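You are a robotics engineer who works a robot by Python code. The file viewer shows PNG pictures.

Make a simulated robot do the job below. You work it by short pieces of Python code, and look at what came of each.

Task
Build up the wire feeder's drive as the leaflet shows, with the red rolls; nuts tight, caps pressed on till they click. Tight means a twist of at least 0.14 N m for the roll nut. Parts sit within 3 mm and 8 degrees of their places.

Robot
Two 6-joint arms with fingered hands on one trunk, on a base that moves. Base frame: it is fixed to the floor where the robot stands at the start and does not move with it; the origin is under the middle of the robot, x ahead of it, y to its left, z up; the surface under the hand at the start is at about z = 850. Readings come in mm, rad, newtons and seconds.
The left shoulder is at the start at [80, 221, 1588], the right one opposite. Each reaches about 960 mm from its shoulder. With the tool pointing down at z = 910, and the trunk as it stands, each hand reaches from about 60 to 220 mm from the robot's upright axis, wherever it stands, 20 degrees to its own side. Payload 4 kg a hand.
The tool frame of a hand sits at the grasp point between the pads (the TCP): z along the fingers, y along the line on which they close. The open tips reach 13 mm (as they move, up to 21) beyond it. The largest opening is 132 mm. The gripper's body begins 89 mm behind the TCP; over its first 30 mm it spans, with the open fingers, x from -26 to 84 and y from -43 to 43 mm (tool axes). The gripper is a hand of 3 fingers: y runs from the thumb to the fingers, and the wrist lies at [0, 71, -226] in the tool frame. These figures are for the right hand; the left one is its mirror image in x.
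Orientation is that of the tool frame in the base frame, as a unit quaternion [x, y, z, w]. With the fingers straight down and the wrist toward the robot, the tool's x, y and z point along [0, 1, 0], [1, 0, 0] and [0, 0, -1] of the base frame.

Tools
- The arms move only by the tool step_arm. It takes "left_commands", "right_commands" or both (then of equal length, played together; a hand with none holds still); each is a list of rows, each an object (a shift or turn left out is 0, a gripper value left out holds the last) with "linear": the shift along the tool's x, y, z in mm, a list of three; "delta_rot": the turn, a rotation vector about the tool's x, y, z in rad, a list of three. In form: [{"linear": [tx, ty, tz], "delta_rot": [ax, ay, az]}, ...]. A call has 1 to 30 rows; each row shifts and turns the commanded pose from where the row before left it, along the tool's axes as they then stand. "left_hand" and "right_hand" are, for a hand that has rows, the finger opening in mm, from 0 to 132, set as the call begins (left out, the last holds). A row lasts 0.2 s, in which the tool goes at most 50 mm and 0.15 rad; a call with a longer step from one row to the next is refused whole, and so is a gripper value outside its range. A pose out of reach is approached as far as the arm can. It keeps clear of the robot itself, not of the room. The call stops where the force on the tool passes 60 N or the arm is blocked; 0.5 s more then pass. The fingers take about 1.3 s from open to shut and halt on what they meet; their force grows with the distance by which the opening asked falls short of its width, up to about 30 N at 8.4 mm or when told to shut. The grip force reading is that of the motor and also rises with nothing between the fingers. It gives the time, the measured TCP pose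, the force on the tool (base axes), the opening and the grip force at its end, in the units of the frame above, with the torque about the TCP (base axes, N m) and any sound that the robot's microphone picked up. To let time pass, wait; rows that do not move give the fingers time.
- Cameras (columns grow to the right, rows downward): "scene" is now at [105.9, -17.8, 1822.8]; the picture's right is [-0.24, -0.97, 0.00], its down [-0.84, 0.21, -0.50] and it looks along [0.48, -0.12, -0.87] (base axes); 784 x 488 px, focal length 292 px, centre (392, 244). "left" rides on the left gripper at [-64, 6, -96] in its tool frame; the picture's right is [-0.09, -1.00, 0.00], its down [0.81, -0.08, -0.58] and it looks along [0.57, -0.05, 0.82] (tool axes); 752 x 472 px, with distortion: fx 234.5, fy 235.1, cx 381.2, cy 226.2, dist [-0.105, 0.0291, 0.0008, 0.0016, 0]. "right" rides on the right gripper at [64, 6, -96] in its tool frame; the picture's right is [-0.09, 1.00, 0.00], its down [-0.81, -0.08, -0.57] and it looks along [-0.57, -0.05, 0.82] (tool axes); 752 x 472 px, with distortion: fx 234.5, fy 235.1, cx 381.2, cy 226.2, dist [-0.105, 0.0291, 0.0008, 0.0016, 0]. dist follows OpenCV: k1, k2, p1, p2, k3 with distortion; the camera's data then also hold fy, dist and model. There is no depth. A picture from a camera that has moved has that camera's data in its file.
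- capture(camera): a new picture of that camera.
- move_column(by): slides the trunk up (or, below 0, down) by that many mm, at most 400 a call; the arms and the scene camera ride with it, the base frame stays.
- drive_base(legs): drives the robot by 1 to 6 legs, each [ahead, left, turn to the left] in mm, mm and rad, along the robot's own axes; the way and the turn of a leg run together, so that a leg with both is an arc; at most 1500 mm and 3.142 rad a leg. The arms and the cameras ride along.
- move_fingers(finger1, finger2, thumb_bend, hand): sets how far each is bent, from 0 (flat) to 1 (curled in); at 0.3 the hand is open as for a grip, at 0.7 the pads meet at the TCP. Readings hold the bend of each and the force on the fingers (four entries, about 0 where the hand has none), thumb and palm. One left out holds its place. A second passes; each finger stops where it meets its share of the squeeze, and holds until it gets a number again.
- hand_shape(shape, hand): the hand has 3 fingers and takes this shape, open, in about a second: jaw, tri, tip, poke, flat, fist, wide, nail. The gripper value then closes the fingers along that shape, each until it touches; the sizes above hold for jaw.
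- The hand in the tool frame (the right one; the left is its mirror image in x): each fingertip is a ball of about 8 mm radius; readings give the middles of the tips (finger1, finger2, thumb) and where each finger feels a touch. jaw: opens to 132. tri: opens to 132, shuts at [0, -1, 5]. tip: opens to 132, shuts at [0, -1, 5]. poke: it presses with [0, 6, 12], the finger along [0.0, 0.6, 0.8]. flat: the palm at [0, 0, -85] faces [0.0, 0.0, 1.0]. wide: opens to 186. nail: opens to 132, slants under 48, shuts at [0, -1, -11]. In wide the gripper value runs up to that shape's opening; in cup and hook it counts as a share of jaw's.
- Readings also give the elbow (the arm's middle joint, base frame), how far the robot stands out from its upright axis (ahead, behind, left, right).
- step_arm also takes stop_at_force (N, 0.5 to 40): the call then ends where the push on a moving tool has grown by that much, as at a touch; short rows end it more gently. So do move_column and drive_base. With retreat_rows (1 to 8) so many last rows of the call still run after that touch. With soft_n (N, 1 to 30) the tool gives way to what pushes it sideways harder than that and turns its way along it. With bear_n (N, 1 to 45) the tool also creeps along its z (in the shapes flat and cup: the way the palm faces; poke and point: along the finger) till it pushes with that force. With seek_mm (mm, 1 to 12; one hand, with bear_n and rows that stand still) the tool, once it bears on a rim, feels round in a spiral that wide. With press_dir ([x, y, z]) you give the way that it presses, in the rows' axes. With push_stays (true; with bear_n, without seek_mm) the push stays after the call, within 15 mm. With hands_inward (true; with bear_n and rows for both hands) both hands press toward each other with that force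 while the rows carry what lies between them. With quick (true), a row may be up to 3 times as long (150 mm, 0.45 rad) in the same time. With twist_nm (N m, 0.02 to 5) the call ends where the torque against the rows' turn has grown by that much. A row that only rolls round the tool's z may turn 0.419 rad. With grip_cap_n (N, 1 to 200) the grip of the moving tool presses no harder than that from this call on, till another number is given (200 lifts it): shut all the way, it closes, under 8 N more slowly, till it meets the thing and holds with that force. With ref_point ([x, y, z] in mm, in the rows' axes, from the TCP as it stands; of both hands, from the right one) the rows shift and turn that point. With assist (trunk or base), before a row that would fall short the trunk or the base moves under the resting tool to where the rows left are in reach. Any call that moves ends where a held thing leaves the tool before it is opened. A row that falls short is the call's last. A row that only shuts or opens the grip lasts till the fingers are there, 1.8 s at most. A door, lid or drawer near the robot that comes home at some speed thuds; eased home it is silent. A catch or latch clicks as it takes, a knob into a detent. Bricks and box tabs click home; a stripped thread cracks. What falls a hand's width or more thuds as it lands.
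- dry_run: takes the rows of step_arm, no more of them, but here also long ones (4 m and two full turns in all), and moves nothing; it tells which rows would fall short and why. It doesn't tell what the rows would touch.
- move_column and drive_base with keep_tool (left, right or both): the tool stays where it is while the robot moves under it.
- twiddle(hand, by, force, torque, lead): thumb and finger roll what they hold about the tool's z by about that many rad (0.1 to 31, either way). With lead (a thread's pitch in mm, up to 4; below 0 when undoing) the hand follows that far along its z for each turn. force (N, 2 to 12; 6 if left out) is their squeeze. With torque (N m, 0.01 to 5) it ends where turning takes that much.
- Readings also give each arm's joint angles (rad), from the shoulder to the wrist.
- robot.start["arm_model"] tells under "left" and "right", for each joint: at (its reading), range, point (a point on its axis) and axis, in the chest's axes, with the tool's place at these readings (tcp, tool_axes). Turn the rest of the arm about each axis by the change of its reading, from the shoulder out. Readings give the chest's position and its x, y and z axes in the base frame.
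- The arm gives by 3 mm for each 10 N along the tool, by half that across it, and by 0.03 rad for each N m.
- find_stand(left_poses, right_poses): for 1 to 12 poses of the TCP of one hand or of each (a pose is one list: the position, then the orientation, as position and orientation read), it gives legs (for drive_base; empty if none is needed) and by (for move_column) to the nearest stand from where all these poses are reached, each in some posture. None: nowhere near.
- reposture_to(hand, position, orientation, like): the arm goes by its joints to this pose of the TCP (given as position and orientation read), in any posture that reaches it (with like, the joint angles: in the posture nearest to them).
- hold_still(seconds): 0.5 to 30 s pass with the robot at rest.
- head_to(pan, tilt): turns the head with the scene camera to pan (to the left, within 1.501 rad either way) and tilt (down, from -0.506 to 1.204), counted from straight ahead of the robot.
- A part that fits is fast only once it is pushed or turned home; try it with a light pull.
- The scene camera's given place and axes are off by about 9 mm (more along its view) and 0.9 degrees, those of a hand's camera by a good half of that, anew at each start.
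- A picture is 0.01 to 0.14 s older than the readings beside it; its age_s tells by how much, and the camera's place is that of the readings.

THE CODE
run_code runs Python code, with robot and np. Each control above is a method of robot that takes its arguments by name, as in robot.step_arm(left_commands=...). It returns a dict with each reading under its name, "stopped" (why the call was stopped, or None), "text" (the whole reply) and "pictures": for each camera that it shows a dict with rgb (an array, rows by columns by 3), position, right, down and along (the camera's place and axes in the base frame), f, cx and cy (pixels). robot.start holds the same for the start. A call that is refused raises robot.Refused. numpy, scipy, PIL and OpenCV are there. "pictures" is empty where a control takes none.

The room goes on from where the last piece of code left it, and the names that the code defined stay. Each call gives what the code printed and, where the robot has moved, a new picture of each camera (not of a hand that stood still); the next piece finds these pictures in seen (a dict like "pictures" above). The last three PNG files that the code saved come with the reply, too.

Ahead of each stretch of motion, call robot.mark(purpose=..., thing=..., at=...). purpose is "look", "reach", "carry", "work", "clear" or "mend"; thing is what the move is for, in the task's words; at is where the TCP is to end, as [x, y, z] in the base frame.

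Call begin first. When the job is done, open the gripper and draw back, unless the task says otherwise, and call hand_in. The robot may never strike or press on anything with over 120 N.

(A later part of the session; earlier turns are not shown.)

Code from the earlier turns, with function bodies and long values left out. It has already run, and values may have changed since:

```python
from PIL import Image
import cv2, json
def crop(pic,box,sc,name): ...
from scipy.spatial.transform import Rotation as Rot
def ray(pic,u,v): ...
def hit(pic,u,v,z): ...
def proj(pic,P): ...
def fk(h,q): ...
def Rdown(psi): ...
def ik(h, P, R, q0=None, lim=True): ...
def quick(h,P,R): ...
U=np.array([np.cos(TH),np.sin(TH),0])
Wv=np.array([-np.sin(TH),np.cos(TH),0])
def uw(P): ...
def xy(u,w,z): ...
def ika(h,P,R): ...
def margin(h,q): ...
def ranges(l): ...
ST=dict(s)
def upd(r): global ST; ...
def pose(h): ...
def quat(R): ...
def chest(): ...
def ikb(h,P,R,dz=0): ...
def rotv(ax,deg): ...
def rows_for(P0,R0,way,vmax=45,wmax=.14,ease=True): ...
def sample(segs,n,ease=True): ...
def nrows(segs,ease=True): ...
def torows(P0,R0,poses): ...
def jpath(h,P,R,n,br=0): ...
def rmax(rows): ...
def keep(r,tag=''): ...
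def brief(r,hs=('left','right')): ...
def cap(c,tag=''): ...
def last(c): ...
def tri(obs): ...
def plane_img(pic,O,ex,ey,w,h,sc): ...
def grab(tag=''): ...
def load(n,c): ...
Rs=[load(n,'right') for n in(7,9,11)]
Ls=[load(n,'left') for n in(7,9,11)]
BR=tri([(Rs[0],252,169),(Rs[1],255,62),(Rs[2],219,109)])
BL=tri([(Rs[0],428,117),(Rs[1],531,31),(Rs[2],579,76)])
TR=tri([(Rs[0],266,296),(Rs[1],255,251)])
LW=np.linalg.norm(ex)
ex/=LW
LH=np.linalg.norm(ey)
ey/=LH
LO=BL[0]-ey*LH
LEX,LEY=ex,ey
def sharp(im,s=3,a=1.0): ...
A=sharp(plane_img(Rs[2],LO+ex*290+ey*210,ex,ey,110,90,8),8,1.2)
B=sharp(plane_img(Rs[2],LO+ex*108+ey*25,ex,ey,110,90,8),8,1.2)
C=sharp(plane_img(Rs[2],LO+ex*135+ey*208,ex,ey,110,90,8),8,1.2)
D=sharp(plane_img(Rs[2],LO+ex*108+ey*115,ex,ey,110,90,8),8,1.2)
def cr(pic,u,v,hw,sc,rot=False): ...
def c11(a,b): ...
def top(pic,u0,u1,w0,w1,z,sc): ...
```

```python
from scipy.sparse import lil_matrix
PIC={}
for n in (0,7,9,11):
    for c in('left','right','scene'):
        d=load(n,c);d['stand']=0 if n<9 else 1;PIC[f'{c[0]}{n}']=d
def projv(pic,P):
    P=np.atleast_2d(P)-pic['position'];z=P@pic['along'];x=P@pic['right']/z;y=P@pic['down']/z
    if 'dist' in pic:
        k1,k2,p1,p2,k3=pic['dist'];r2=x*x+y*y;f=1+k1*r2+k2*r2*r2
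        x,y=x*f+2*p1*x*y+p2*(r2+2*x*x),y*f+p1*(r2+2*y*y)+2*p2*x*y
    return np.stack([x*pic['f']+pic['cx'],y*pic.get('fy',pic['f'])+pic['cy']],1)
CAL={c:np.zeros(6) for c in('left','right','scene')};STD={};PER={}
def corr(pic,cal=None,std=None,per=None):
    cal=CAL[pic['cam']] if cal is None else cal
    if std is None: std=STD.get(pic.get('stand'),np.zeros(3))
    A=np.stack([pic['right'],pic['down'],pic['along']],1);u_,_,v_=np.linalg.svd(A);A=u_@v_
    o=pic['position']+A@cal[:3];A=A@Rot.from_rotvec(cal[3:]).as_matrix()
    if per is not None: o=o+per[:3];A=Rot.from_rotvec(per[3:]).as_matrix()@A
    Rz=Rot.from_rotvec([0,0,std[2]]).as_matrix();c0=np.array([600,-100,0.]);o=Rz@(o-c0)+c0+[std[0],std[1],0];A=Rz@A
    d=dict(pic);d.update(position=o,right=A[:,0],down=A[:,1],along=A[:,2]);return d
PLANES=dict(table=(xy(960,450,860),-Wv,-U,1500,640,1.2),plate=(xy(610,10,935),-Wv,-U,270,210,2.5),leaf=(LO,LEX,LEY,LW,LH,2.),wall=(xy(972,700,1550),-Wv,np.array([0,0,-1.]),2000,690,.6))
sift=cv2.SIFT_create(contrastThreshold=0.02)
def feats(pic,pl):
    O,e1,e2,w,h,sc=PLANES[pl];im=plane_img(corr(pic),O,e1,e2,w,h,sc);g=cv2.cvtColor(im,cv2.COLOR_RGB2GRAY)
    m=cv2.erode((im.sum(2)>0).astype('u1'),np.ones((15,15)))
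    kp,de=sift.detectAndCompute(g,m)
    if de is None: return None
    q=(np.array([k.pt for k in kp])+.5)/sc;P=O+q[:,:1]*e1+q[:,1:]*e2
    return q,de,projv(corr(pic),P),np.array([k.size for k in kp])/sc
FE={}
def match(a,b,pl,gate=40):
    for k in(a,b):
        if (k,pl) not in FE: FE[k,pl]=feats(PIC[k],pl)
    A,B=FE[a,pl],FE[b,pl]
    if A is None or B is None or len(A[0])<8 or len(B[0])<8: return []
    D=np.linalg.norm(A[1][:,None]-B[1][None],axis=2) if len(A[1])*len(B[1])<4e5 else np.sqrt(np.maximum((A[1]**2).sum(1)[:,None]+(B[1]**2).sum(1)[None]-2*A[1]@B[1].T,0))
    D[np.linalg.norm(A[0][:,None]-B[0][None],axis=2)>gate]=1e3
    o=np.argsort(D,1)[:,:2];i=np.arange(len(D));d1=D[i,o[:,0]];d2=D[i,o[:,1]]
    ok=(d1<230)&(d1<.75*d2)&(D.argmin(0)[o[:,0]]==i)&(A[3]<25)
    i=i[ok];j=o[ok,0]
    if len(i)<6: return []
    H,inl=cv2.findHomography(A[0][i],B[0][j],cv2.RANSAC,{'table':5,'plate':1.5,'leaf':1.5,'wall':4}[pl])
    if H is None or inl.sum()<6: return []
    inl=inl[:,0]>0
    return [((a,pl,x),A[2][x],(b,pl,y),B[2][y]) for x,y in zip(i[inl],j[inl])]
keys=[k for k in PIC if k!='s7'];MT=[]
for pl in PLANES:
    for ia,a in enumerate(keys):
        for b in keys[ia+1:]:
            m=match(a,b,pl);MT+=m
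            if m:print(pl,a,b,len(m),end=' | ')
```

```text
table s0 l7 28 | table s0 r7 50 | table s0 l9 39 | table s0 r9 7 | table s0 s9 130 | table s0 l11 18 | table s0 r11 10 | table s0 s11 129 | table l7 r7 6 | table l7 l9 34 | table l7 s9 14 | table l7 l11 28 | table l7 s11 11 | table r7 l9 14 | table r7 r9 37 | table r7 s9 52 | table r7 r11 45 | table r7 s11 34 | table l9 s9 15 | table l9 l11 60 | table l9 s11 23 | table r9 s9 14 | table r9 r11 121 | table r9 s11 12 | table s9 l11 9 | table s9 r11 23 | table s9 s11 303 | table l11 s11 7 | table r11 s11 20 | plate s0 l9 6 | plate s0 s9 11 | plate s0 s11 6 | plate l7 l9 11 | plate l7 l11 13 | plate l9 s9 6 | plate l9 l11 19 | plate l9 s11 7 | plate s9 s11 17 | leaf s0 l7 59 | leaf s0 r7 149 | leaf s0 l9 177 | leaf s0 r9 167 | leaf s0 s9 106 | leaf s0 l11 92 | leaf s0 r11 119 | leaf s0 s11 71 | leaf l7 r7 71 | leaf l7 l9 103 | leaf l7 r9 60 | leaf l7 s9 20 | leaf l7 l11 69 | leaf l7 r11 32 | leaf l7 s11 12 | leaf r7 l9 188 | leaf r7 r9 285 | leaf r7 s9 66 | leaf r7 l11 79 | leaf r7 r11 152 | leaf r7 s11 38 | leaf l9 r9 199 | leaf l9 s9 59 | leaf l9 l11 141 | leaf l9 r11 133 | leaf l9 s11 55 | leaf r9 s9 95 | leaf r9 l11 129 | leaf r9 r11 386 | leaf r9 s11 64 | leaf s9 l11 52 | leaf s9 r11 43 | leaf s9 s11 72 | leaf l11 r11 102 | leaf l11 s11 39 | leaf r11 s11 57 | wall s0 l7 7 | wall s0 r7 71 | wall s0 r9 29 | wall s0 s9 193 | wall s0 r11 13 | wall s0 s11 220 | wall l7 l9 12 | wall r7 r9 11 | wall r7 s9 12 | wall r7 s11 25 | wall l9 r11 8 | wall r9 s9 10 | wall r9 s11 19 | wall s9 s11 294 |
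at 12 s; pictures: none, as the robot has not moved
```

```python
def tracks(MT):
    par={};px={}
    def fd(x):
        while par.setdefault(x,x)!=x: par[x]=par[par[x]];x=par[x]
        return x
    for a,pa,b,pb in MT:
        a=(a[0],round(pa[0],1),round(pa[1],1));b=(b[0],round(pb[0],1),round(pb[1],1));px[a]=pa;px[b]=pb;par[fd(a)]=fd(b)
    G={}
    for x in px:G.setdefault(fd(x),[]).append(x)
    return [[(x[0],*px[x]) for x in g] for g in G.values() if len({x[0] for x in g})==len(g)]
def normed(pic,uv):
    uv=np.array(uv,float).reshape(-1,1,2)
    K=np.array([[pic['f'],0,pic['cx']],[0,pic.get('fy',pic['f']),pic['cy']],[0,0,1]])
    d=np.array(pic['dist'],float) if 'dist' in pic else np.zeros(5)
    x=cv2.undistortPointsIter(uv,K,d,None,None,(3,100,1e-9))[:,0];return np.c_[x,np.ones(len(x))]
def BA(TRK,sp=.5,sr=.001,extra=None,verbose=True,sig=.4):
    ks=sorted({o[0] for t in TRK for o in t});ki={k:i for i,k in enumerate(ks)}
    ti=np.array([i for i,t in enumerate(TRK) for o in t]);pi=np.array([ki[o[0]] for t in TRK for o in t]);uv=np.array([o[1:3] for t in TRK for o in t])
    nd=np.zeros((len(uv),3))
    for k in ks: nd[pi==ki[k]]=normed(PIC[k],uv[pi==ki[k]])
    nd/=np.linalg.norm(nd,axis=1)[:,None]
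    sts=sorted({PIC[k]['stand'] for k in ks}-{REF});cams=['left','right','scene']
    pr=np.r_[[3]*3,[.005]*3,[3]*3,[.005]*3,[5]*3,[.009]*3,[8,8,.015]*len(sts),([sp]*3+[sr]*3)*len(ks)]
    def unpack(x):
        x=x*pr;cal={c:x[6*i:6*i+6] for i,c in enumerate(cams)};sd={t:x[18+3*i:21+3*i] for i,t in enumerate(sts)};sd[REF]=np.zeros(3);o=18+3*len(sts)
        return cal,sd,{k:x[o+6*i:o+6*i+6] for i,k in enumerate(ks)}
    wt=np.ones(len(uv));rng=np.full(len(uv),500.)
    def geo(x):
        cal,sd,per=unpack(x);ps=[corr(PIC[k],cal[PIC[k]['cam']],sd[PIC[k]['stand']],per[k]) for k in ks]
        O=np.array([p['position'] for p in ps])[pi];A=np.array([np.stack([p['right'],p['down'],p['along']],1) for p in ps])[pi]
        d=np.einsum('nij,nj->ni',A,nd);M=(np.eye(3)-d[:,:,None]*d[:,None])*((wt/rng*500)**2)[:,None,None]
        S=np.zeros((len(TRK),3,3));np.add.at(S,ti,M);b=np.zeros((len(TRK),3));np.add.at(b,ti,np.einsum('nij,nj->ni',M,O))
        X=np.linalg.solve(S+1e-12*np.eye(3),b[...,None])[...,0];v=X[ti]-O;L=np.linalg.norm(v,axis=1)
        return np.cross(d,v/L[:,None])*250,X,L,cal
    def f(x):
        e,X,L,cal=geo(x);return np.r_[(e*wt[:,None]).ravel()/sig,x,extra(cal) if extra else []]
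    x=np.zeros(len(pr))
    for it in range(6):
        r0=f(x);J=np.stack([(f(x+1e-3*e)-r0)/1e-3 for e in np.eye(len(x))],1);x=x-np.linalg.lstsq(J,r0,rcond=None)[0]
        e,X,L,_=geo(x);en=np.linalg.norm(e,axis=1);rng=np.maximum(L,50);wt=1/np.sqrt(1+(en/(.6 if it else 2))**2)
    sdv=np.sqrt(np.diag(np.linalg.inv(J.T@J)))*pr
    cal,sd,per=unpack(x);CAL.update(cal);STD.update(sd);PER.update(per)
    if verbose:
        print('median px',np.median(en),len(TRK))
        for i,c in enumerate(cams):print(c,cal[c][:3],np.degrees(cal[c][3:]),'+-',sdv[6*i:6*i+3],np.degrees(sdv[6*i+3:6*i+6]))
        print({t:(v[:2],np.degrees(v[2])) for t,v in sd.items()})
        for k in ks:print(k,per[k][:3],np.degrees(per[k][3:]),(pi==ki[k]).sum(),round(np.median(en[pi==ki[k]]),2))
    return X
REF=1
TRK=tracks(MT);print(len(TRK));X=BA(TRK)
```

```text
2306
median px 0.09689757952307762 2306
left [-1.11 -3.19  7.48] [0.69 0.42 0.04] +- [2.11 2.12 2.02] [0.1  0.14 0.16]
right [ 0.76  6.32 -2.95] [-0.84 -0.04 -0.09] +- [2.1  2.05 2.08] [0.11 0.16 0.13]
scene [-3.09  2.3  -4.68] [-0.83  0.66  0.33] +- [2.41 2.45 2.52] [0.11 0.13 0.16]
{0: (array([ 0.78, -2.5 ]), np.float64(0.021773778480788153)), 1: (array([0., 0.]), np.float64(0.0))}
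l11 [0.2  0.21 0.52] [-0.01 -0.02  0.1 ] 354 0.12
l7 [ 0.19 -0.04 -0.45] [ 0.05 -0.03  0.01] 293 0.13
l9 [-0.37 -0.26 -0.29] [-0.01  0.05 -0.1 ] 554 0.12
r11 [-0.35 -0.01 -0.83] [0.05 0.06 0.04] 574 0.1
r7 [0.05 0.16 0.69] [-0.05 -0.04  0.01] 603 0.12
r9 [ 0.36 -0.13  0.33] [-0.   -0.04 -0.04] 736 0.1
s0 [-0.24 -0.12  0.01] [ 0.01  0.03 -0.01] 1029 0.09
s11 [-0.23  0.06  0.38] [ 0.01 -0.02  0.01] 966 0.08
s9 [ 0.39  0.15 -0.37] [-0.01  0.   -0.  ] 965 0.08
at 12 s; pictures: none, as the robot has not moved
```

```python
NOM={}
for h in('left','right'):
    P,R=pose(h);p=PIC[h[0]+'11'];NOM[h]=dict(p,position=R.T@(p['position']-P),right=R.T@p['right'],down=R.T@p['down'],along=R.T@p['along'],stand=1)
    print(h,NOM[h]['position'],NOM[h]['right']*100,NOM[h]['down']*100,NOM[h]['along']*100)
def sph(pic,c,r,n=60):
    v=np.array(c)-pic['position'];D=np.linalg.norm(v);v/=D;a=np.cross(v,[0.3,.1,1]);a/=np.linalg.norm(a);b=np.cross(v,a);t=np.linspace(0,2*np.pi,n)
    return np.array(c)-v*r*r/D+r*np.sqrt(1-r*r/D/D)*(np.cos(t)[:,None]*a+np.sin(t)[:,None]*b)
def ov(pic,u,v,hw,sc,curves,cols=None):
    im=cr(pic,u,v,hw,sc).copy()
    for i,c in enumerate(curves):
        q=(projv(pic,np.array(c,float))-[u-hw,v-hw])*sc;col=(cols or [(255,0,0),(0,255,0),(255,255,0),(255,0,255),(0,255,255)]*9)[i]
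        if len(q)==1: cv2.drawMarker(im,tuple(np.round(q[0]).astype(int).tolist()),col,cv2.MARKER_CROSS,12,1)
        else: cv2.polylines(im,[np.round(q*16).astype(np.int32)],False,col,1,cv2.LINE_AA,4)
    return im
rowsim=[]
for h in('left','right'):
    pc=corr(dict(NOM[h],rgb=PIC[h[0]+('7' if h=='left' else '0')]['rgb']));T=ST[h+'_fingertips'];ims=[]
    for t in T:
        u,v=projv(pc,np.array(t))[0];ims.append(ov(pc,u,v,35,7,[sph(pc,t,8)]))
    rowsim.append(np.hstack(ims))
Image.fromarray(np.vstack(rowsim)).save('a.png')
```

```text
left [-62.36   5.76 -97.3 ] [ -9.09 -99.58  -0.01] [ 81.46  -7.43 -57.52] [57.28 -5.24 81.8 ]
right [ 63.1    6.65 -98.23] [-9.38 99.56  0.18] [-81.45  -7.57 -57.52] [-57.25  -5.55  81.81]
at 12 s; pictures: a.png
```

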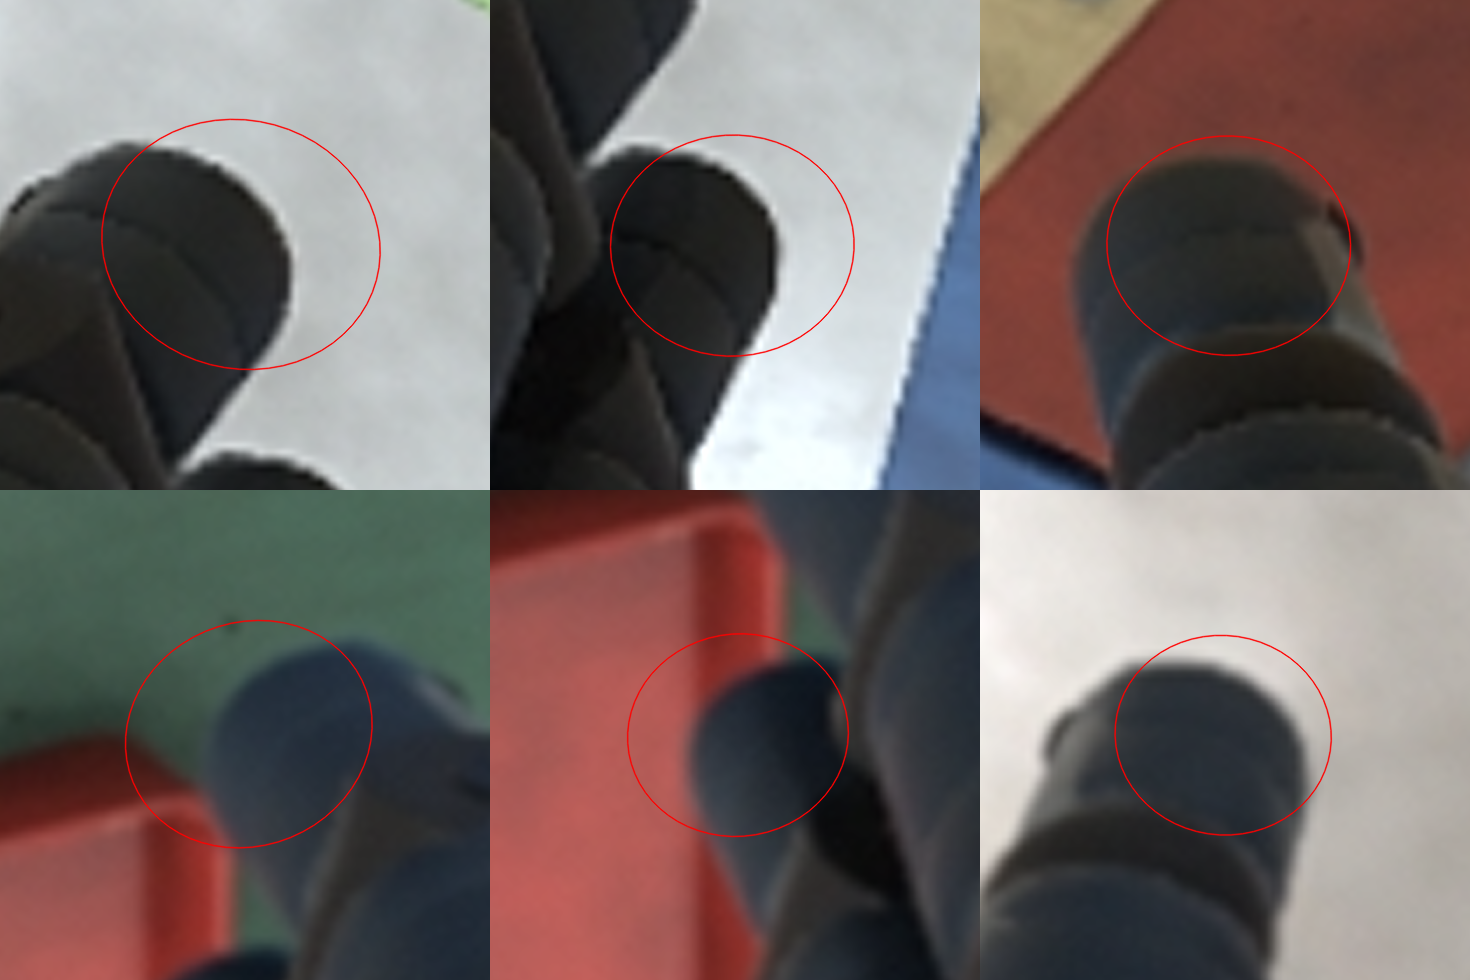

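```python
r=robot.capture(camera='left');print(r.keys());print(r['text']);print({k:v for k,v in r['pictures']['left'].items() if k!='rgb'})
def CP(k): return corr(PIC[k],per=PER.get(k))
def T3(*o,show=True,nm=''):
    X,e=tri([(CP(k),u,v) for k,u,v in o])
    if show:print(nm,uw(X),e)
    return X
def c9(a,b): return (245+(a+.5)/4-.5,55+(b+.5)/4-.5)
OB=dict(scrNL=[('l11',*c11(408,200)),('l9',*c9(409,159))],scrFL=[('l11',*c11(995,698)),('l9',*c9(773,487)),('r7',594,15)],scrFR=[('l11',*c11(462,1093)),('l9',*c9(410,832)),('r7',406.5,62)],
 redA=[('l11',*c11(646,1047)),('l9',*c9(546,837)),('r7',410,98),('r11',592,23)],blackL=[('l11',*c11(1023,932)),('l9',*c9(830,732)),('r7',494,113),('r9',610,44)],
 shaftL=[('l11',*c11(395,721)),('l9',*c9(395,470))],shaftP=[('l11',*c11(215,726)),('l9',*c9(272,494))],shaftR=[('l11',*c11(200,947)),('l9',*c9(261,637))],
 pivL=[('l11',*c11(645,925)),('l9',*c9(545,632))],pivR=[('l11',*c11(533,1010)),('l9',*c9(469,710))],tpinL=[('l11',*c11(746,638)),('l9',*c9(606,428))],
 whA=[('l11',*c11(851,889)),('l9',*c9(699,692))],whB=[('l11',*c11(950,818)),('l9',*c9(769,629))],nutB=[('l11',*c11(731,1012)),('l9',*c9(610,795))],nutA=[('l11',*c11(916,1035)),('l9',*c9(754,822))])
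G={k:T3(*o,nm=k) for k,o in OB.items()}
tb=np.array([uw(x) for x in X]);m=(tb[:,0]>340)&(tb[:,0]<960)&(tb[:,1]<50)&(tb[:,1]>-700)&(tb[:,2]<900)&(tb[:,2]>820);print(np.histogram(tb[m,2],np.arange(840,890,3)))
for z in(0,):
    Image.fromarray(top(CP('s0'),-100,500,-750,350,0,1.2)).save('a.png')
print(T3(('s0',411.5,388.5),('s11',413.3,386.3),show=False))
Image.fromarray(np.hstack([cr(PIC['s0'],390,400,65,5),cr(PIC['s9'],390,400,65,5),cr(PIC['s11'],390,400,65,5)])).save('b.png')
```

```text
dict_keys(['stopped', 'text', 'taken', 'pictures'])
taken
{'position': array([ 427. ,  123.1, 1108.1]), 'right': array([0.6, 0.8, 0. ]), 'down': array([ 0.66, -0.49,  0.58]), 'along': array([ 0.46, -0.34, -0.82]), 'f': 234.5, 'cx': 381.2, 'cy': 226.2, 'fy': 235.1, 'dist': array([-0.1 ,  0.03,  0.  ,  0.  ,  0.  ]), 'model': 'radial', 'age_s': 0.023}
scrNL [428.33 -19.74 924.84] [0.05, 0.05]
scrFL [589.45 -18.8  929.57] [0.74, 0.63, 1.35]
scrFR [ 590.07 -236.62  928.46] [1.28, 0.52, 1.65]
redA [ 674.32 -240.14  871.36] [0.34, 0.08, 0.42, 0.33]
blackL [735.09 -93.56 872.67] [0.65, 0.68, 0.5, 0.21]
shaftL [479.58 -88.34 961.44] [0.06, 0.06]
shaftP [ 454.71 -129.16  944.4 ] [0.11, 0.11]
shaftR [ 477.74 -161.74  971.76] [0.53, 0.53]
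pivL [ 555.27 -103.84  958.5 ] [0.02, 0.02]
pivR [ 556.62 -148.8   956.65] [0.0, 0.0]
tpinL [525.45 -38.84 944.61] [0.18, 0.18]
whA [ 670.03 -121.61  868.41] [0.15, 0.15]
whB [667.87 -74.92 870.45] [0.17, 0.17]
nutB [ 673.01 -189.17  882.51] [0.17, 0.17]
nutA [ 744.77 -155.47  879.93] [0.22, 0.22]
(array([ 0,  0,  2,  6,  5, 24, 14, 24, 25, 39, 43, 31, 25, 34, 18, 28]), array([840, 843, 846, 849, 852, 855, 858, 861, 864, 867, 870, 873, 876, 879, 882, 885, 888]))
[ -48.5   306.87 7603.98]
at 12 s; pictures: a.png, b.png
```

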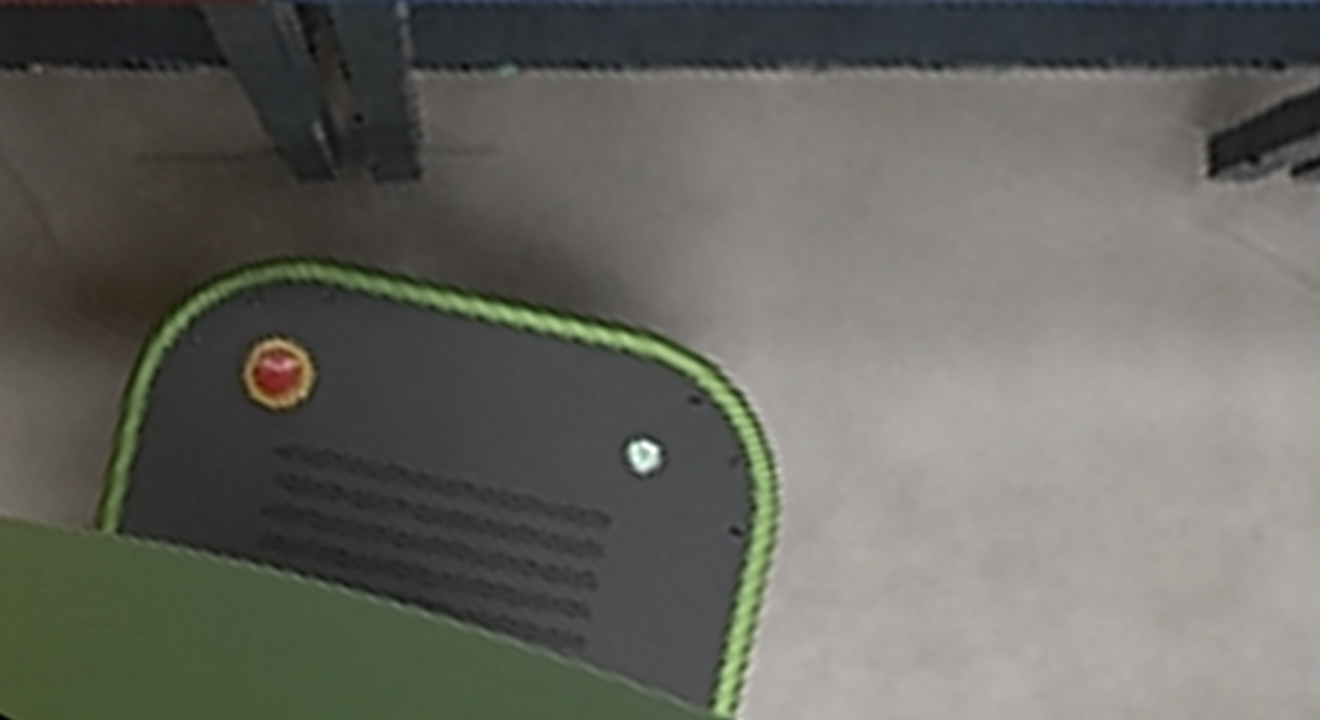

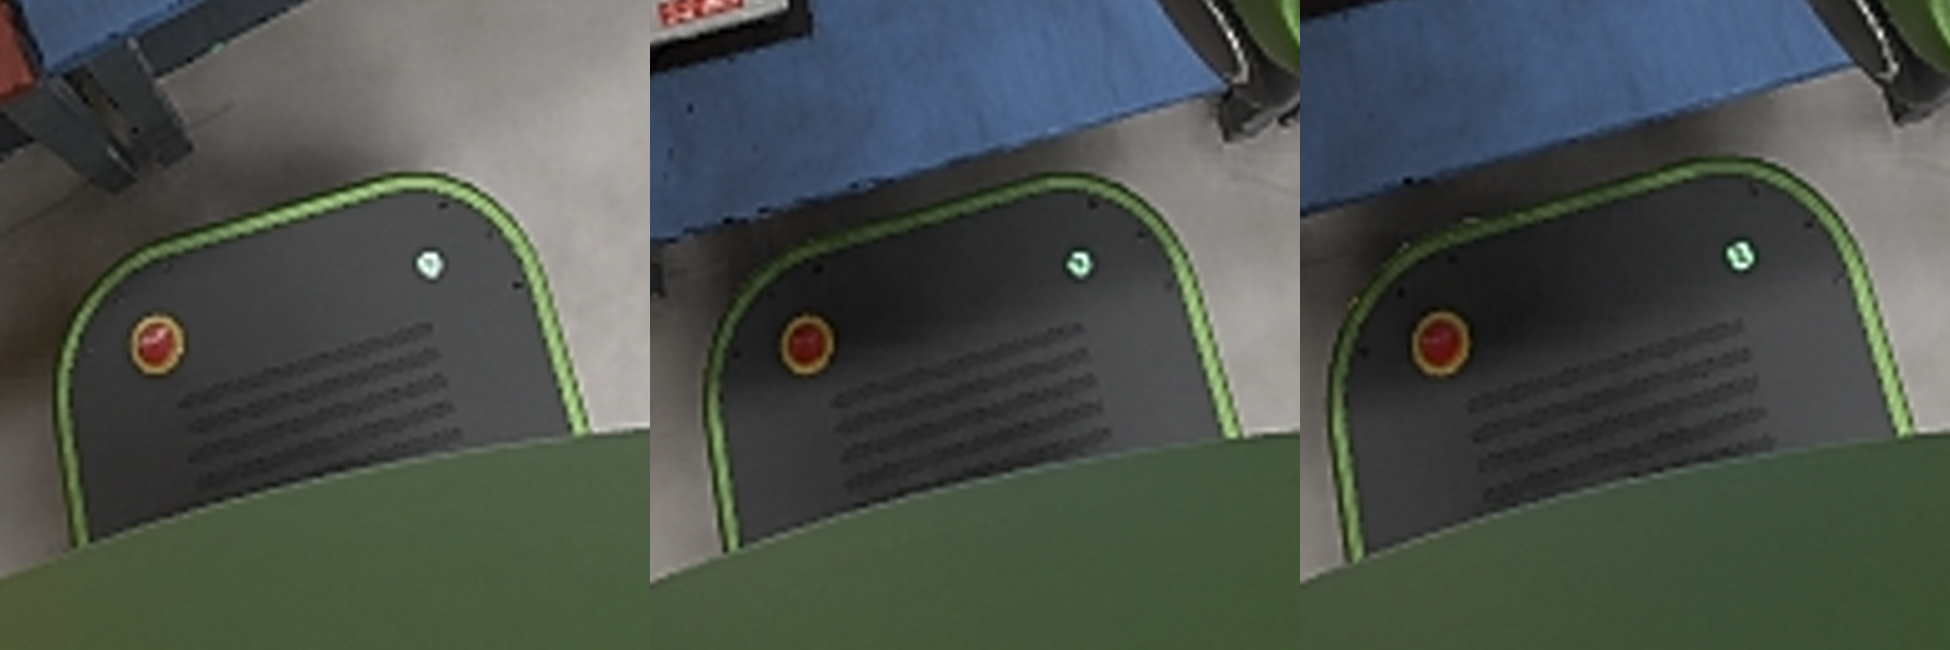

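```python
def topg(pic,u0,u1,w0,w1,z,sc,g=50,marks=()):
    im=top(pic,u0,u1,w0,w1,z,sc).copy();o=im.copy()
    for u in np.arange(np.ceil(u0/g)*g,u1,g):
        y=int(round((u1-u)*sc-.5));cv2.line(o,(0,y),(im.shape[1],y),(255,255,255),1);cv2.putText(im,str(int(u)),(2,y-3),0,.45,(0,255,255),1);cv2.putText(o,str(int(u)),(2,y-3),0,.45,(0,255,255),1)
    for w in np.arange(np.ceil(w0/g)*g,w1,g):
        x=int(round((w1-w)*sc-.5));cv2.line(o,(x,0),(x,im.shape[0]),(255,255,255),1);cv2.putText(im,str(int(w)),(x+2,12),0,.45,(0,255,255),1);cv2.putText(o,str(int(w)),(x+2,12),0,.45,(0,255,255),1)
    im=cv2.addWeighted(im,.75,o,.25,0)
    for m in marks:
        c=(int(round(((w1-m[1])*sc-.5)*16)),int(round(((u1-m[0])*sc-.5)*16)))
        if len(m)>2: cv2.circle(im,c,int(m[2]*sc*16),(255,0,255),1,cv2.LINE_AA,4)
        cv2.drawMarker(im,(c[0]//16,c[1]//16),(255,0,0),cv2.MARKER_CROSS,10,1)
    return im
def sv(im,n='a.png'): Image.fromarray(im).save(n)
sv(topg(CP('r7'),480,920,-720,60,870,2));sv(topg(CP('s0'),400,920,-720,60,865,2),'b.png')
sv(np.hstack([topg(CP('l9'),405,615,-260,10,928,3.5,20),topg(CP('l11'),405,615,-260,10,928,3.5,20)]),'c.png')
```

```text
at 12 s; pictures: a.png, b.png, c.png
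```

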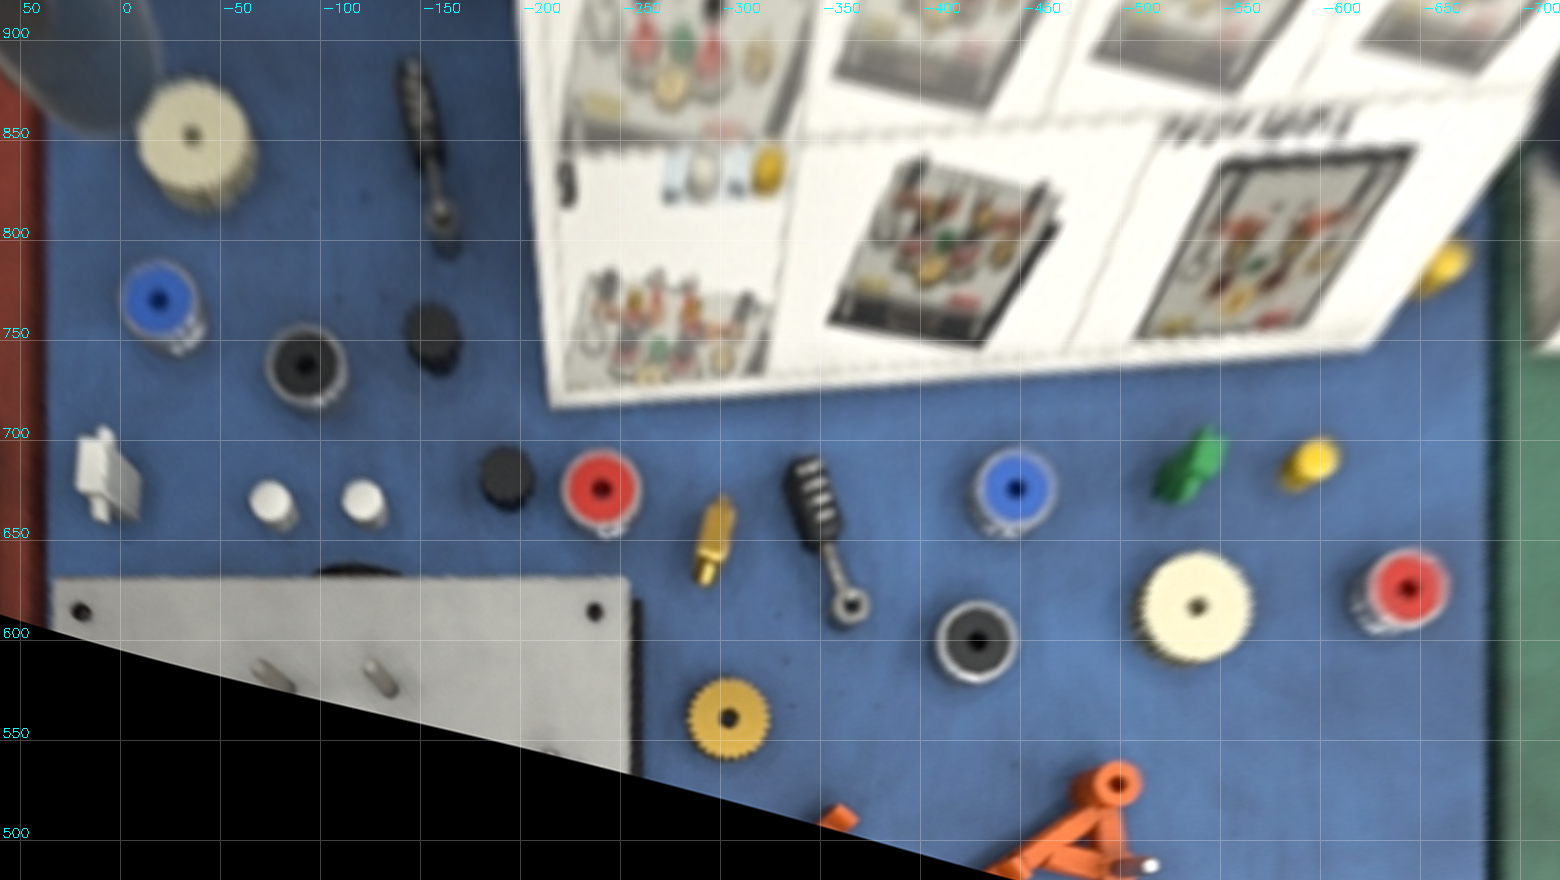

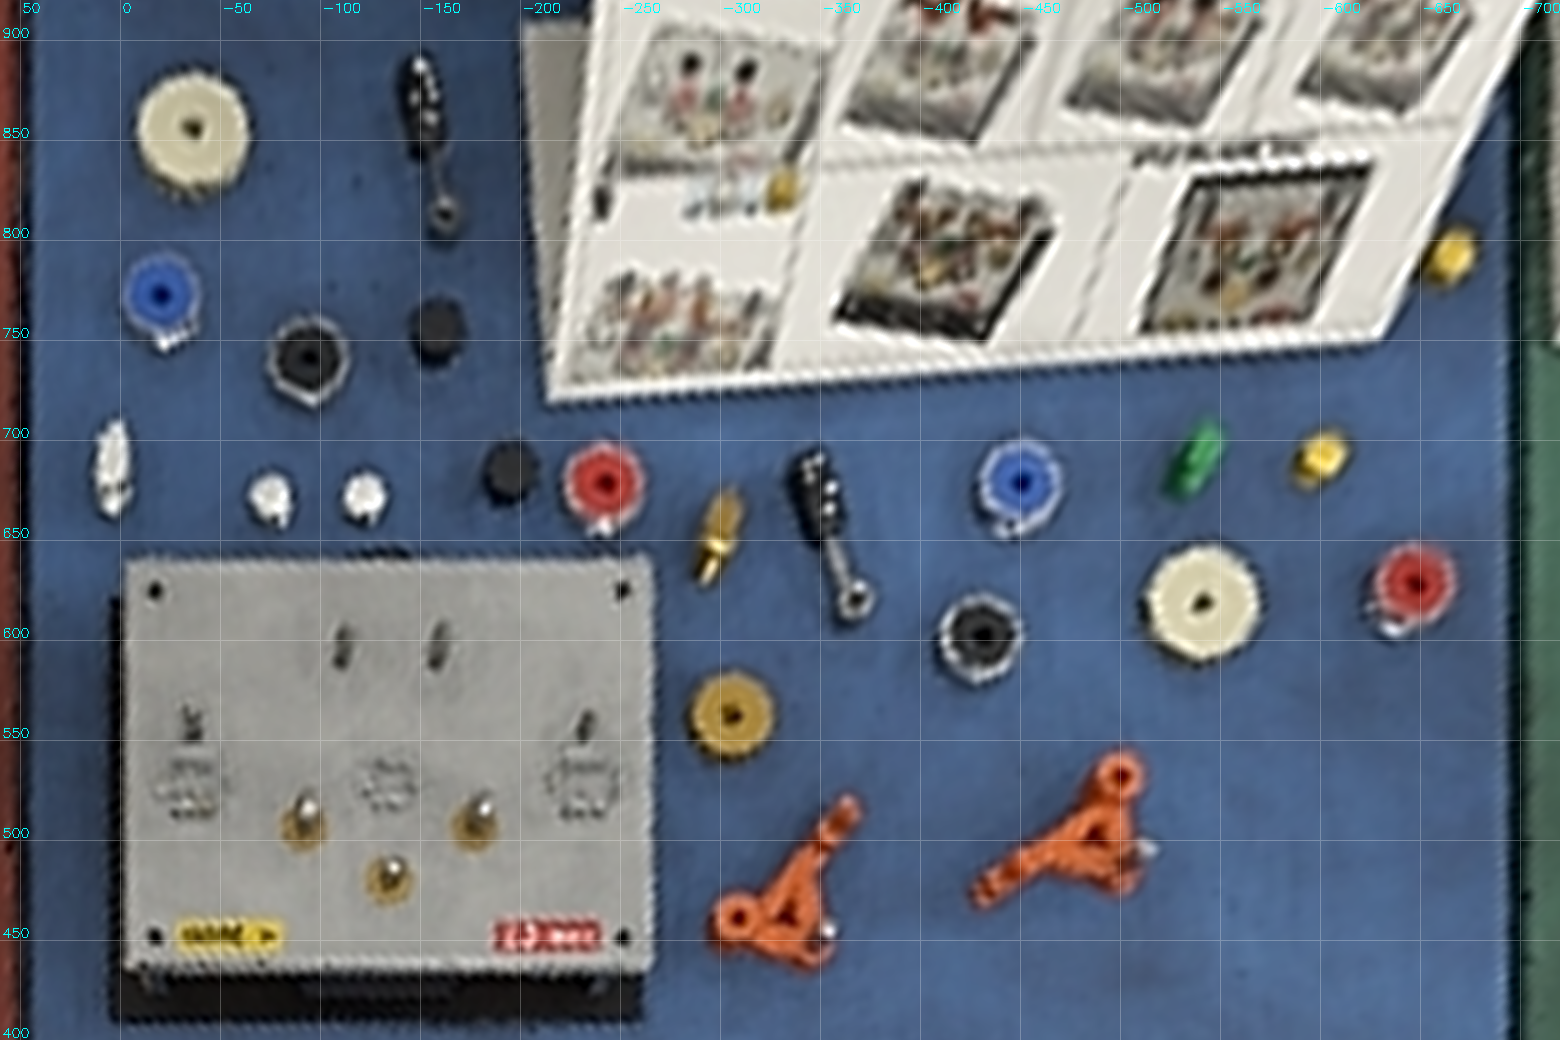

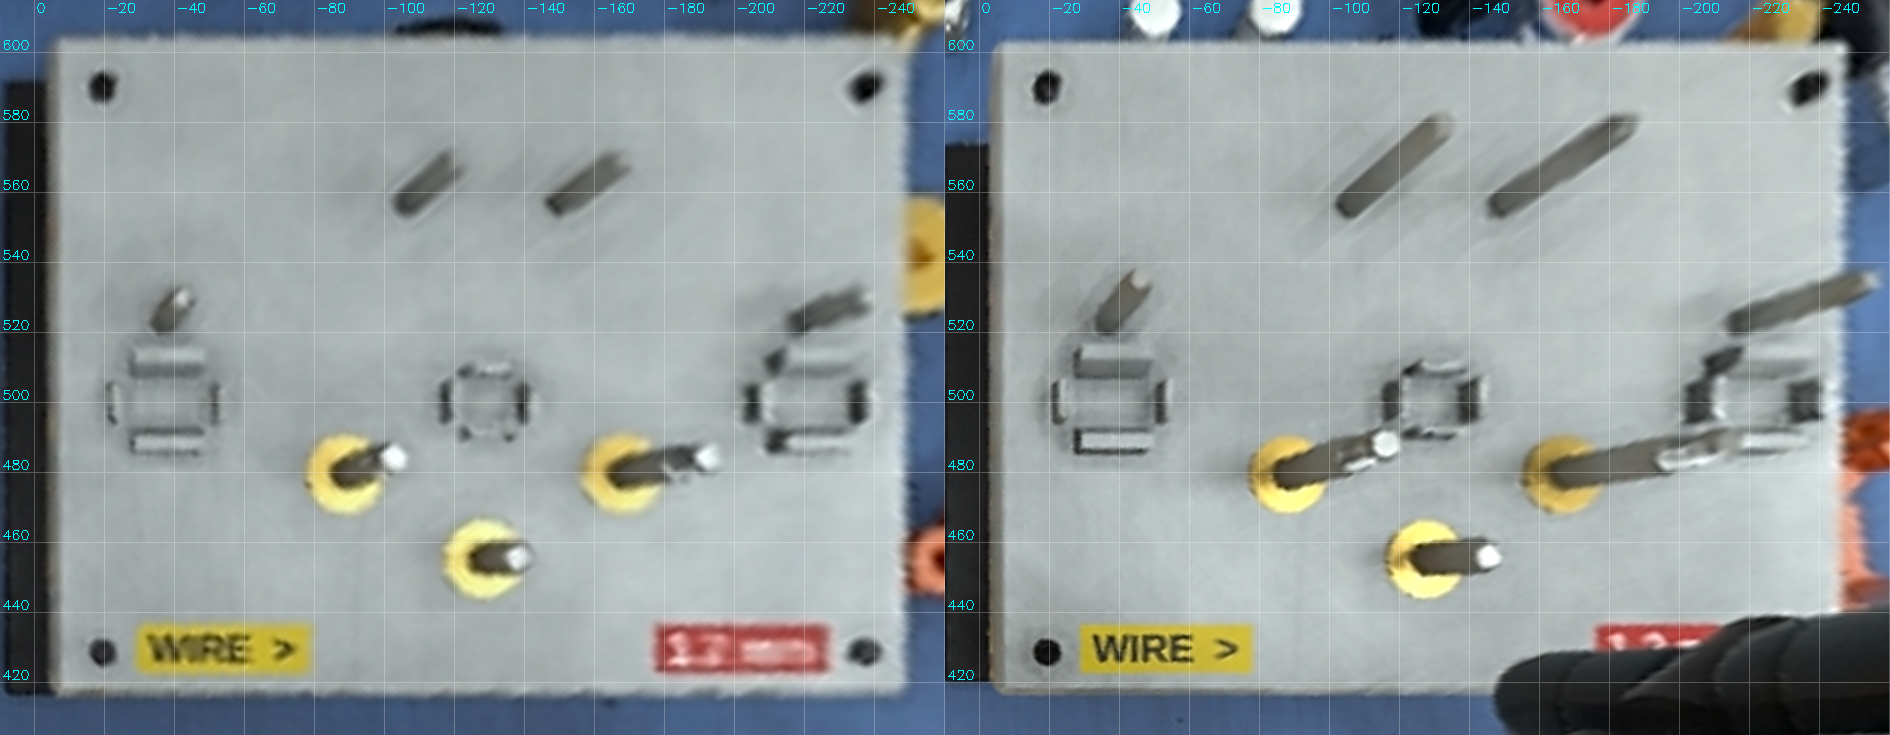

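```python
def Rt(psi): return Rdown(psi+12.8)
def ikst(h,st,zs,u,w,z,psi,R=None):
    A=rotv([0,0,1],12.8+(st[2] if len(st)>2 else 0));c=xy(st[0]+2,st[1],zs)
    o=ika(h,A.T@(xy(u,w,z)-c),A.T@(Rt(psi) if R is None else R))
    if not o: return -9
    q=o[0];m=margin(h,q)
    return m if q[3]>.25 else -8
jobs=[('white','left',(680,4,875,267),(500,-37,955,180)),('brassL','left',(645,-296,875,257),(500,-219,955,180)),('brassR','right',(645,-296,875,77),(500,-219,955,180)),('green','right',(683,-535,875,75),(500,-128,955,180)),
('gearL','left',(850,-37,865,205),(480,-88,945,205)),('gearR','right',(617,-537,865,150),(480,-168,945,150)),
('armA','left',(480,-340,865,240),(548,-195,945,180)),('armB','left',(492,-460,865,212),(548,-65,945,180)),
('tensL','left',(862,-151,865,281),(575,-37,955,270)),('tensR','right',(665,-349,865,107),(575,-219,955,90)),('yelB','right',(788,-662,865,150),(520,-168,970,150))]
for st in[(111,-300),(45,-215),(45,-180),(200,-300)]:
    print(st)
    for nm,h,a,b in jobs:
        o=[]
        for (u,w,z,ps) in(a,b):
            zz=[zs for zs in range(1300,1590,20) if min(ikst(h,st,zs,u,w,z+d,ps) for d in(0,50))>.04];o.append((zz[0],zz[-1]) if zz else None)
        print('   ',nm,o)
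```

```text
(111, -300)
    white [(1340, 1580), (1540, 1580)]
    brassL [(1440, 1580), (1340, 1580)]
    brassR [(1540, 1540), (1320, 1580)]
    green [(1460, 1580), (1300, 1580)]
    gearL [(1300, 1480), (1400, 1580)]
    gearR [(1300, 1580), (1440, 1580)]
    armA [(1480, 1580), (1300, 1580)]
    armB [(1360, 1580), None]
    tensL [None, (1500, 1580)]
    tensR [(1400, 1580), None]
    yelB [(1300, 1540), (1440, 1580)]
(45, -215)
    white [(1340, 1540), None]
    brassL [(1380, 1440), (1300, 1580)]
    brassR [(1480, 1520), (1300, 1580)]
    green [(1360, 1520), (1300, 1580)]
    gearL [(1300, 1360), (1340, 1580)]
    gearR [(1300, 1580), (1380, 1580)]
    armA [(1460, 1580), (1300, 1580)]
    armB [(1300, 1500), (1480, 1580)]
    tensL [None, (1520, 1580)]
    tensR [(1300, 1560), (1580, 1580)]
    yelB [(1300, 1420), (1380, 1580)]
(45, -180)
    white [(1360, 1540), (1400, 1580)]
    brassL [(1360, 1400), (1300, 1580)]
    brassR [(1480, 1540), (1300, 1580)]
    green [(1340, 1520), (1300, 1580)]
    gearL [(1300, 1340), (1340, 1580)]
    gearR [(1300, 1580), (1380, 1580)]
    armA [(1440, 1540), (1300, 1580)]
    armB [(1300, 1440), (1340, 1580)]
    tensL [None, (1540, 1580)]
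    tensR [(1300, 1560), (1580, 1580)]
    yelB [(1340, 1400), (1380, 1580)]
(200, -300)
    white [(1360, 1580), (1480, 1580)]
    brassL [(1520, 1580), (1440, 1580)]
    brassR [None, (1380, 1580)]
    green [(1500, 1580), (1360, 1580)]
    gearL [(1300, 1580), (1480, 1580)]
    gearR [(1300, 1580), (1500, 1580)]
    armA [(1540, 1580), (1400, 1580)]
    armB [(1420, 1580), None]
    tensL [(1400, 1460), (1500, 1580)]
    tensR [(1460, 1580), None]
    yelB [(1300, 1580), (1500, 1580)]
at 12 s; pictures: none, as the robot has not moved
```

```python
def Rtt(psi,b): return Rt(psi)@rotv([0,1,0],b)
def qst(h,zs,u,w,z,R,st=(111.6,-300.4)):
    A=rotv([0,0,1],12.7);c=xy(st[0]+2,st[1],zs);o=ika(h,A.T@(xy(u,w,z)-c),A.T@R)
    return (o[0],round(margin(h,o[0]),2)) if o else None
for zs in(1470,1520,1570):
  for b in(-14,-18,-22,-26):
    print(zs,b,qst('left',zs,680,4,875,Rtt(267,b)),qst('left',zs,500,-37,950,Rtt(180,b)),qst('left',zs,500,-37,990,Rtt(180,b))[1])
for zs in(1450,1480,1510,1540):
    print(zs,[qst(*a)[1] if qst(*a) else None for a in[('left',zs,645,-296,875,Rt(257)),('left',zs,645,-296,960,Rt(257)),('left',zs,630,-280,1000,Rt(235)),('right',zs,683,-535,875,Rt(75)),('right',zs,683,-535,930,Rt(75)),('right',zs,683,-535,980,Rt(75))]])
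```

```text
1470 -14 (array([ 0.02,  0.46,  0.  ,  1.05, -0.72, -1.67, -1.75]), np.float64(0.34)) (array([-0.05, -0.37,  0.  ,  2.23, -0.24, -1.17,  3.12]), np.float64(-0.11)) -0.08
1470 -18 (array([ 0.02,  0.52,  0.  ,  0.94, -0.72, -1.68, -1.76]), np.float64(0.33)) (array([-0.11, -0.37,  0.  ,  2.21, -0.34, -1.17, -3.12]), np.float64(-0.12)) -0.11
1470 -22 (array([ 0.02,  0.59,  0.  ,  0.81, -0.73, -1.69, -1.76]), np.float64(0.32)) (array([-0.17, -0.36,  0.  ,  2.2 , -0.44, -1.18, -3.08]), np.float64(-0.08)) -0.14
1470 -26 (array([ 0.02,  0.68,  0.  ,  0.63, -0.73, -1.68, -1.75]), np.float64(0.33)) (array([-0.23, -0.36,  0.  ,  2.17, -0.53, -1.2 , -3.04]), np.float64(-0.04)) -0.11
1520 -14 (array([ 0.02,  0.52,  0.  ,  0.81, -0.71, -1.53, -1.62]), np.float64(0.48)) (array([-0.05, -0.38,  0.  ,  2.09, -0.26, -1.02, -3.13]), np.float64(-0.12)) -0.12
1520 -18 (array([ 0.02,  0.6 ,  0.  ,  0.65, -0.72, -1.52, -1.62]), np.float64(0.48)) (array([-0.11, -0.38,  0.  ,  2.08, -0.37, -1.03, -3.07]), np.float64(-0.06)) -0.11
1520 -22 (array([ 0.02,  0.74,  0.  ,  0.37, -0.73, -1.48, -1.57]), np.float64(0.34)) (array([-0.17, -0.37,  0.  ,  2.06, -0.47, -1.05, -3.01]), np.float64(-0.01)) -0.07
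1520 -26 None (array([-0.23, -0.37,  0.  ,  2.03, -0.57, -1.07, -2.96]), np.float64(0.04)) -0.03
1570 -14 None (array([-0.05, -0.38,  0.  ,  1.94, -0.28, -0.88, -3.08]), np.float64(-0.08)) -0.12
1570 -18 None (array([-0.11, -0.37,  0.  ,  1.93, -0.4 , -0.9 , -3.  ]), np.float64(0.0)) -0.05
1570 -22 None (array([-0.17, -0.36,  0.  ,  1.91, -0.51, -0.92, -2.93]), np.float64(0.07)) 0.01
1570 -26 None (array([-0.23, -0.35,  0.  ,  1.88, -0.62, -0.95, -2.86]), np.float64(0.14)) 0.06
1450 [np.float64(0.17), np.float64(-0.01), np.float64(0.11), np.float64(0.15), np.float64(0.03), np.float64(-0.07)]
1480 [np.float64(0.24), np.float64(0.05), np.float64(0.17), np.float64(0.22), np.float64(0.09), np.float64(-0.01)]
1510 [np.float64(0.32), np.float64(0.11), np.float64(0.23), np.float64(0.3), np.float64(0.16), np.float64(0.05)]
1540 [np.float64(0.41), np.float64(0.18), np.float64(0.29), np.float64(0.39), np.float64(0.23), np.float64(0.11)]
at 12 s; pictures: none, as the robot has not moved
```

```python
robot.mark(purpose='reach',thing='brass wire guide',at=xy(626,-297,1103).tolist())
r=keep(robot.drive_base(legs=[[-74,25,0],[0,110,0]]));brief(r);print(r['robot x, y, heading'],uw(np.r_[r['robot x, y, heading'][:2],0]))
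if not r['stopped']:
    r=keep(robot.move_column(by=50));brief(r)
```

```text
stopped: None | t 14.4 | chest [75.1, -158.5, 1448.0]
left [ 376.   198.5 1010.6] uw [ 410.63  110.26 1010.6 ] psi -131.7 tilt 0.1 F [0.0, -0.1, -0.3] T [-0.02, 0.05, 0.0] open 132.0 grip 0.1
right [ 674.9 -155.4 1053.4] uw [ 623.7  -301.06 1053.4 ] psi 106.5 tilt 22.2 F [-0.4, -0.2, -0.1] T [0.0, -0.03, 0.02] open 132.0 grip 0.1
[72.2, -155.6, 0.231] [  35.93 -167.73    0.  ]
stopped: None | t 15.7 | chest [75.0, -157.1, 1497.5]
left [ 375.4  199.3 1059.7] uw [ 410.23  111.18 1059.7 ] psi -131.7 tilt 0.1 F [0.4, 0.2, 0.6] T [-0.02, 0.04, 0.01] open 132.0 grip 0.0
right [ 674.3 -154.8 1103.6] uw [ 623.25 -300.34 1103.6 ] psi 106.5 tilt 22.2 F [0.2, 0.3, 0.3] T [-0.01, -0.02, -0.04] open 132.0 grip 0.1
at 16 s; pictures: scene, right, left
```

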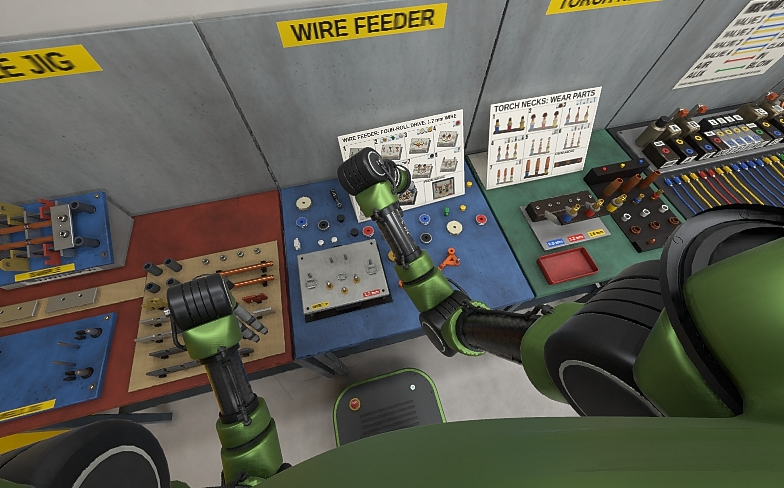

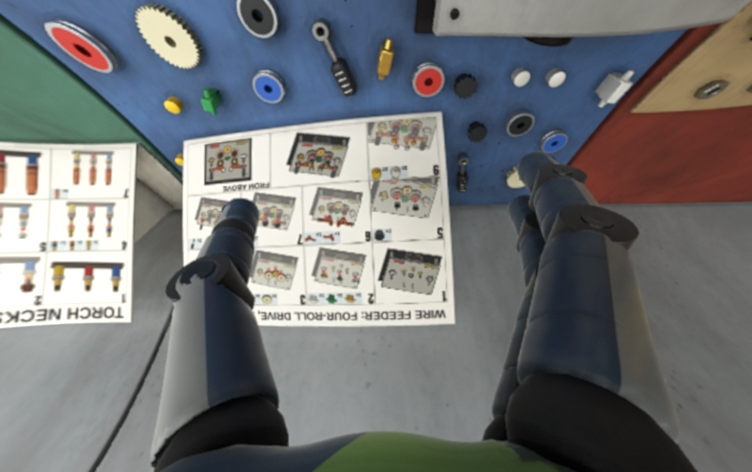

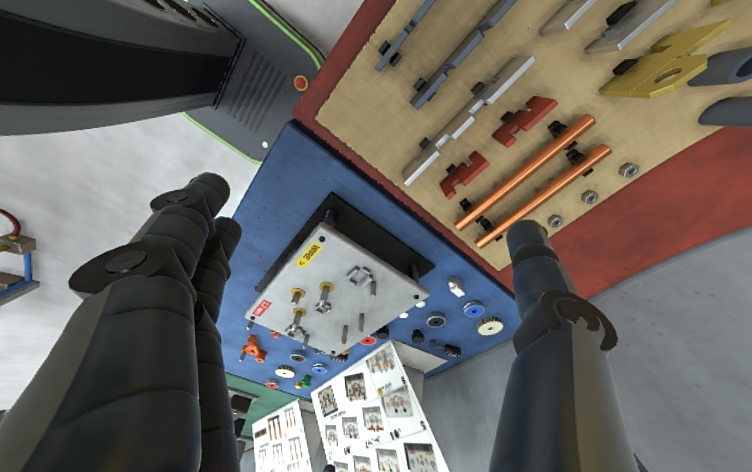

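```python
NP=[100]
def addpics(cams=('left','right','scene'),stand=2):
    ks=[]
    for c in cams:
        if c not in seen: continue
        pc=seen[c]
        if any(d['cam']==c and np.allclose(d['position'],pc['position']) and np.array_equal(d['rgb'],pc['rgb']) for d in PIC.values()): continue
        d=dict(pc);d['cam']=c;d['stand']=stand
        if c!='scene': d['P'],d['R']=pose(c);d['tips']=np.array(ST[c+'_fingertips'])
        k=f'{c[0]}{NP[0]}';PIC[k]=d;ks.append(k)
    NP[0]+=1;print('pics',ks);return ks
addpics()
def plan(h,way,n=None,vmax=45,wmax=.14,ease=True):
    P0,R0=pose(h);sg=rows_for(P0,R0,way,vmax,wmax);n=n or nrows(sg,ease);ps=sample(sg,n,ease);return ps,torows(P0,R0,ps)
def go(left=None,right=None,lo=None,ro=None,vmax=45,wmax=.14,dry=False,still=0,minm=0.0,**kw):
    W={h:w for h,w in(('left',left),('right',right)) if w is not None}
    n=max(len(plan(h,w,None,vmax,wmax)[0]) for h,w in W.items());a={}
    for h,w in W.items():
        ps,rows=plan(h,w,n,vmax,wmax);ms=[(ikb(h,*x)[0][1] if ikb(h,*x) else -9) for x in ps]
        q7=[ikb(h,*x)[0][0][6] for x in ps if ikb(h,*x)]
        if dry or min(ms)<.03: print(h,'n',n,'margins',np.array(ms),'q7',np.round(q7[-1],2))
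        if min(ms)<minm and not dry: raise Exception('joint margin')
        a[h+'_commands']=rows+[{'linear':[0,0,0],'delta_rot':[0,0,0]}]*still
    if dry: print(robot.dry_run(**a)['text']);return
    if lo is not None:a['left_hand']=lo
    if ro is not None:a['right_hand']=ro
    r=keep(robot.step_arm(**a,**kw));brief(r,tuple(W));return r
def tp(u,w,z,psi): return (xy(u,w,z),Rt(psi))
go(left=[tp(640,14,990,262),tp(680,4,945,267)],right=[tp(645,-296,945,77)],dry=True)
```

```text
pics ['l100', 'r100', 's100']
left n 9 margins [0.19 0.33 0.34 0.29 0.25 0.22 0.23 0.29 0.32] q7 -1.47
right n 9 margins [0.1  0.08 0.07 0.06 0.05 0.05 0.06 0.08 0.09] q7 -1.18
every row is in reach
left fingertips at the last pose, as now bent (base frame): [[665.0, 78.0, 941.0], [688.0, 82.0, 941.0], [651.0, 227.0, 942.0]]
right fingertips at the last pose, as now bent (base frame): [[684.0, -71.0, 939.0], [708.0, -72.0, 939.0], [695.0, -220.0, 940.0]]
at 16 s; pictures: scene
```

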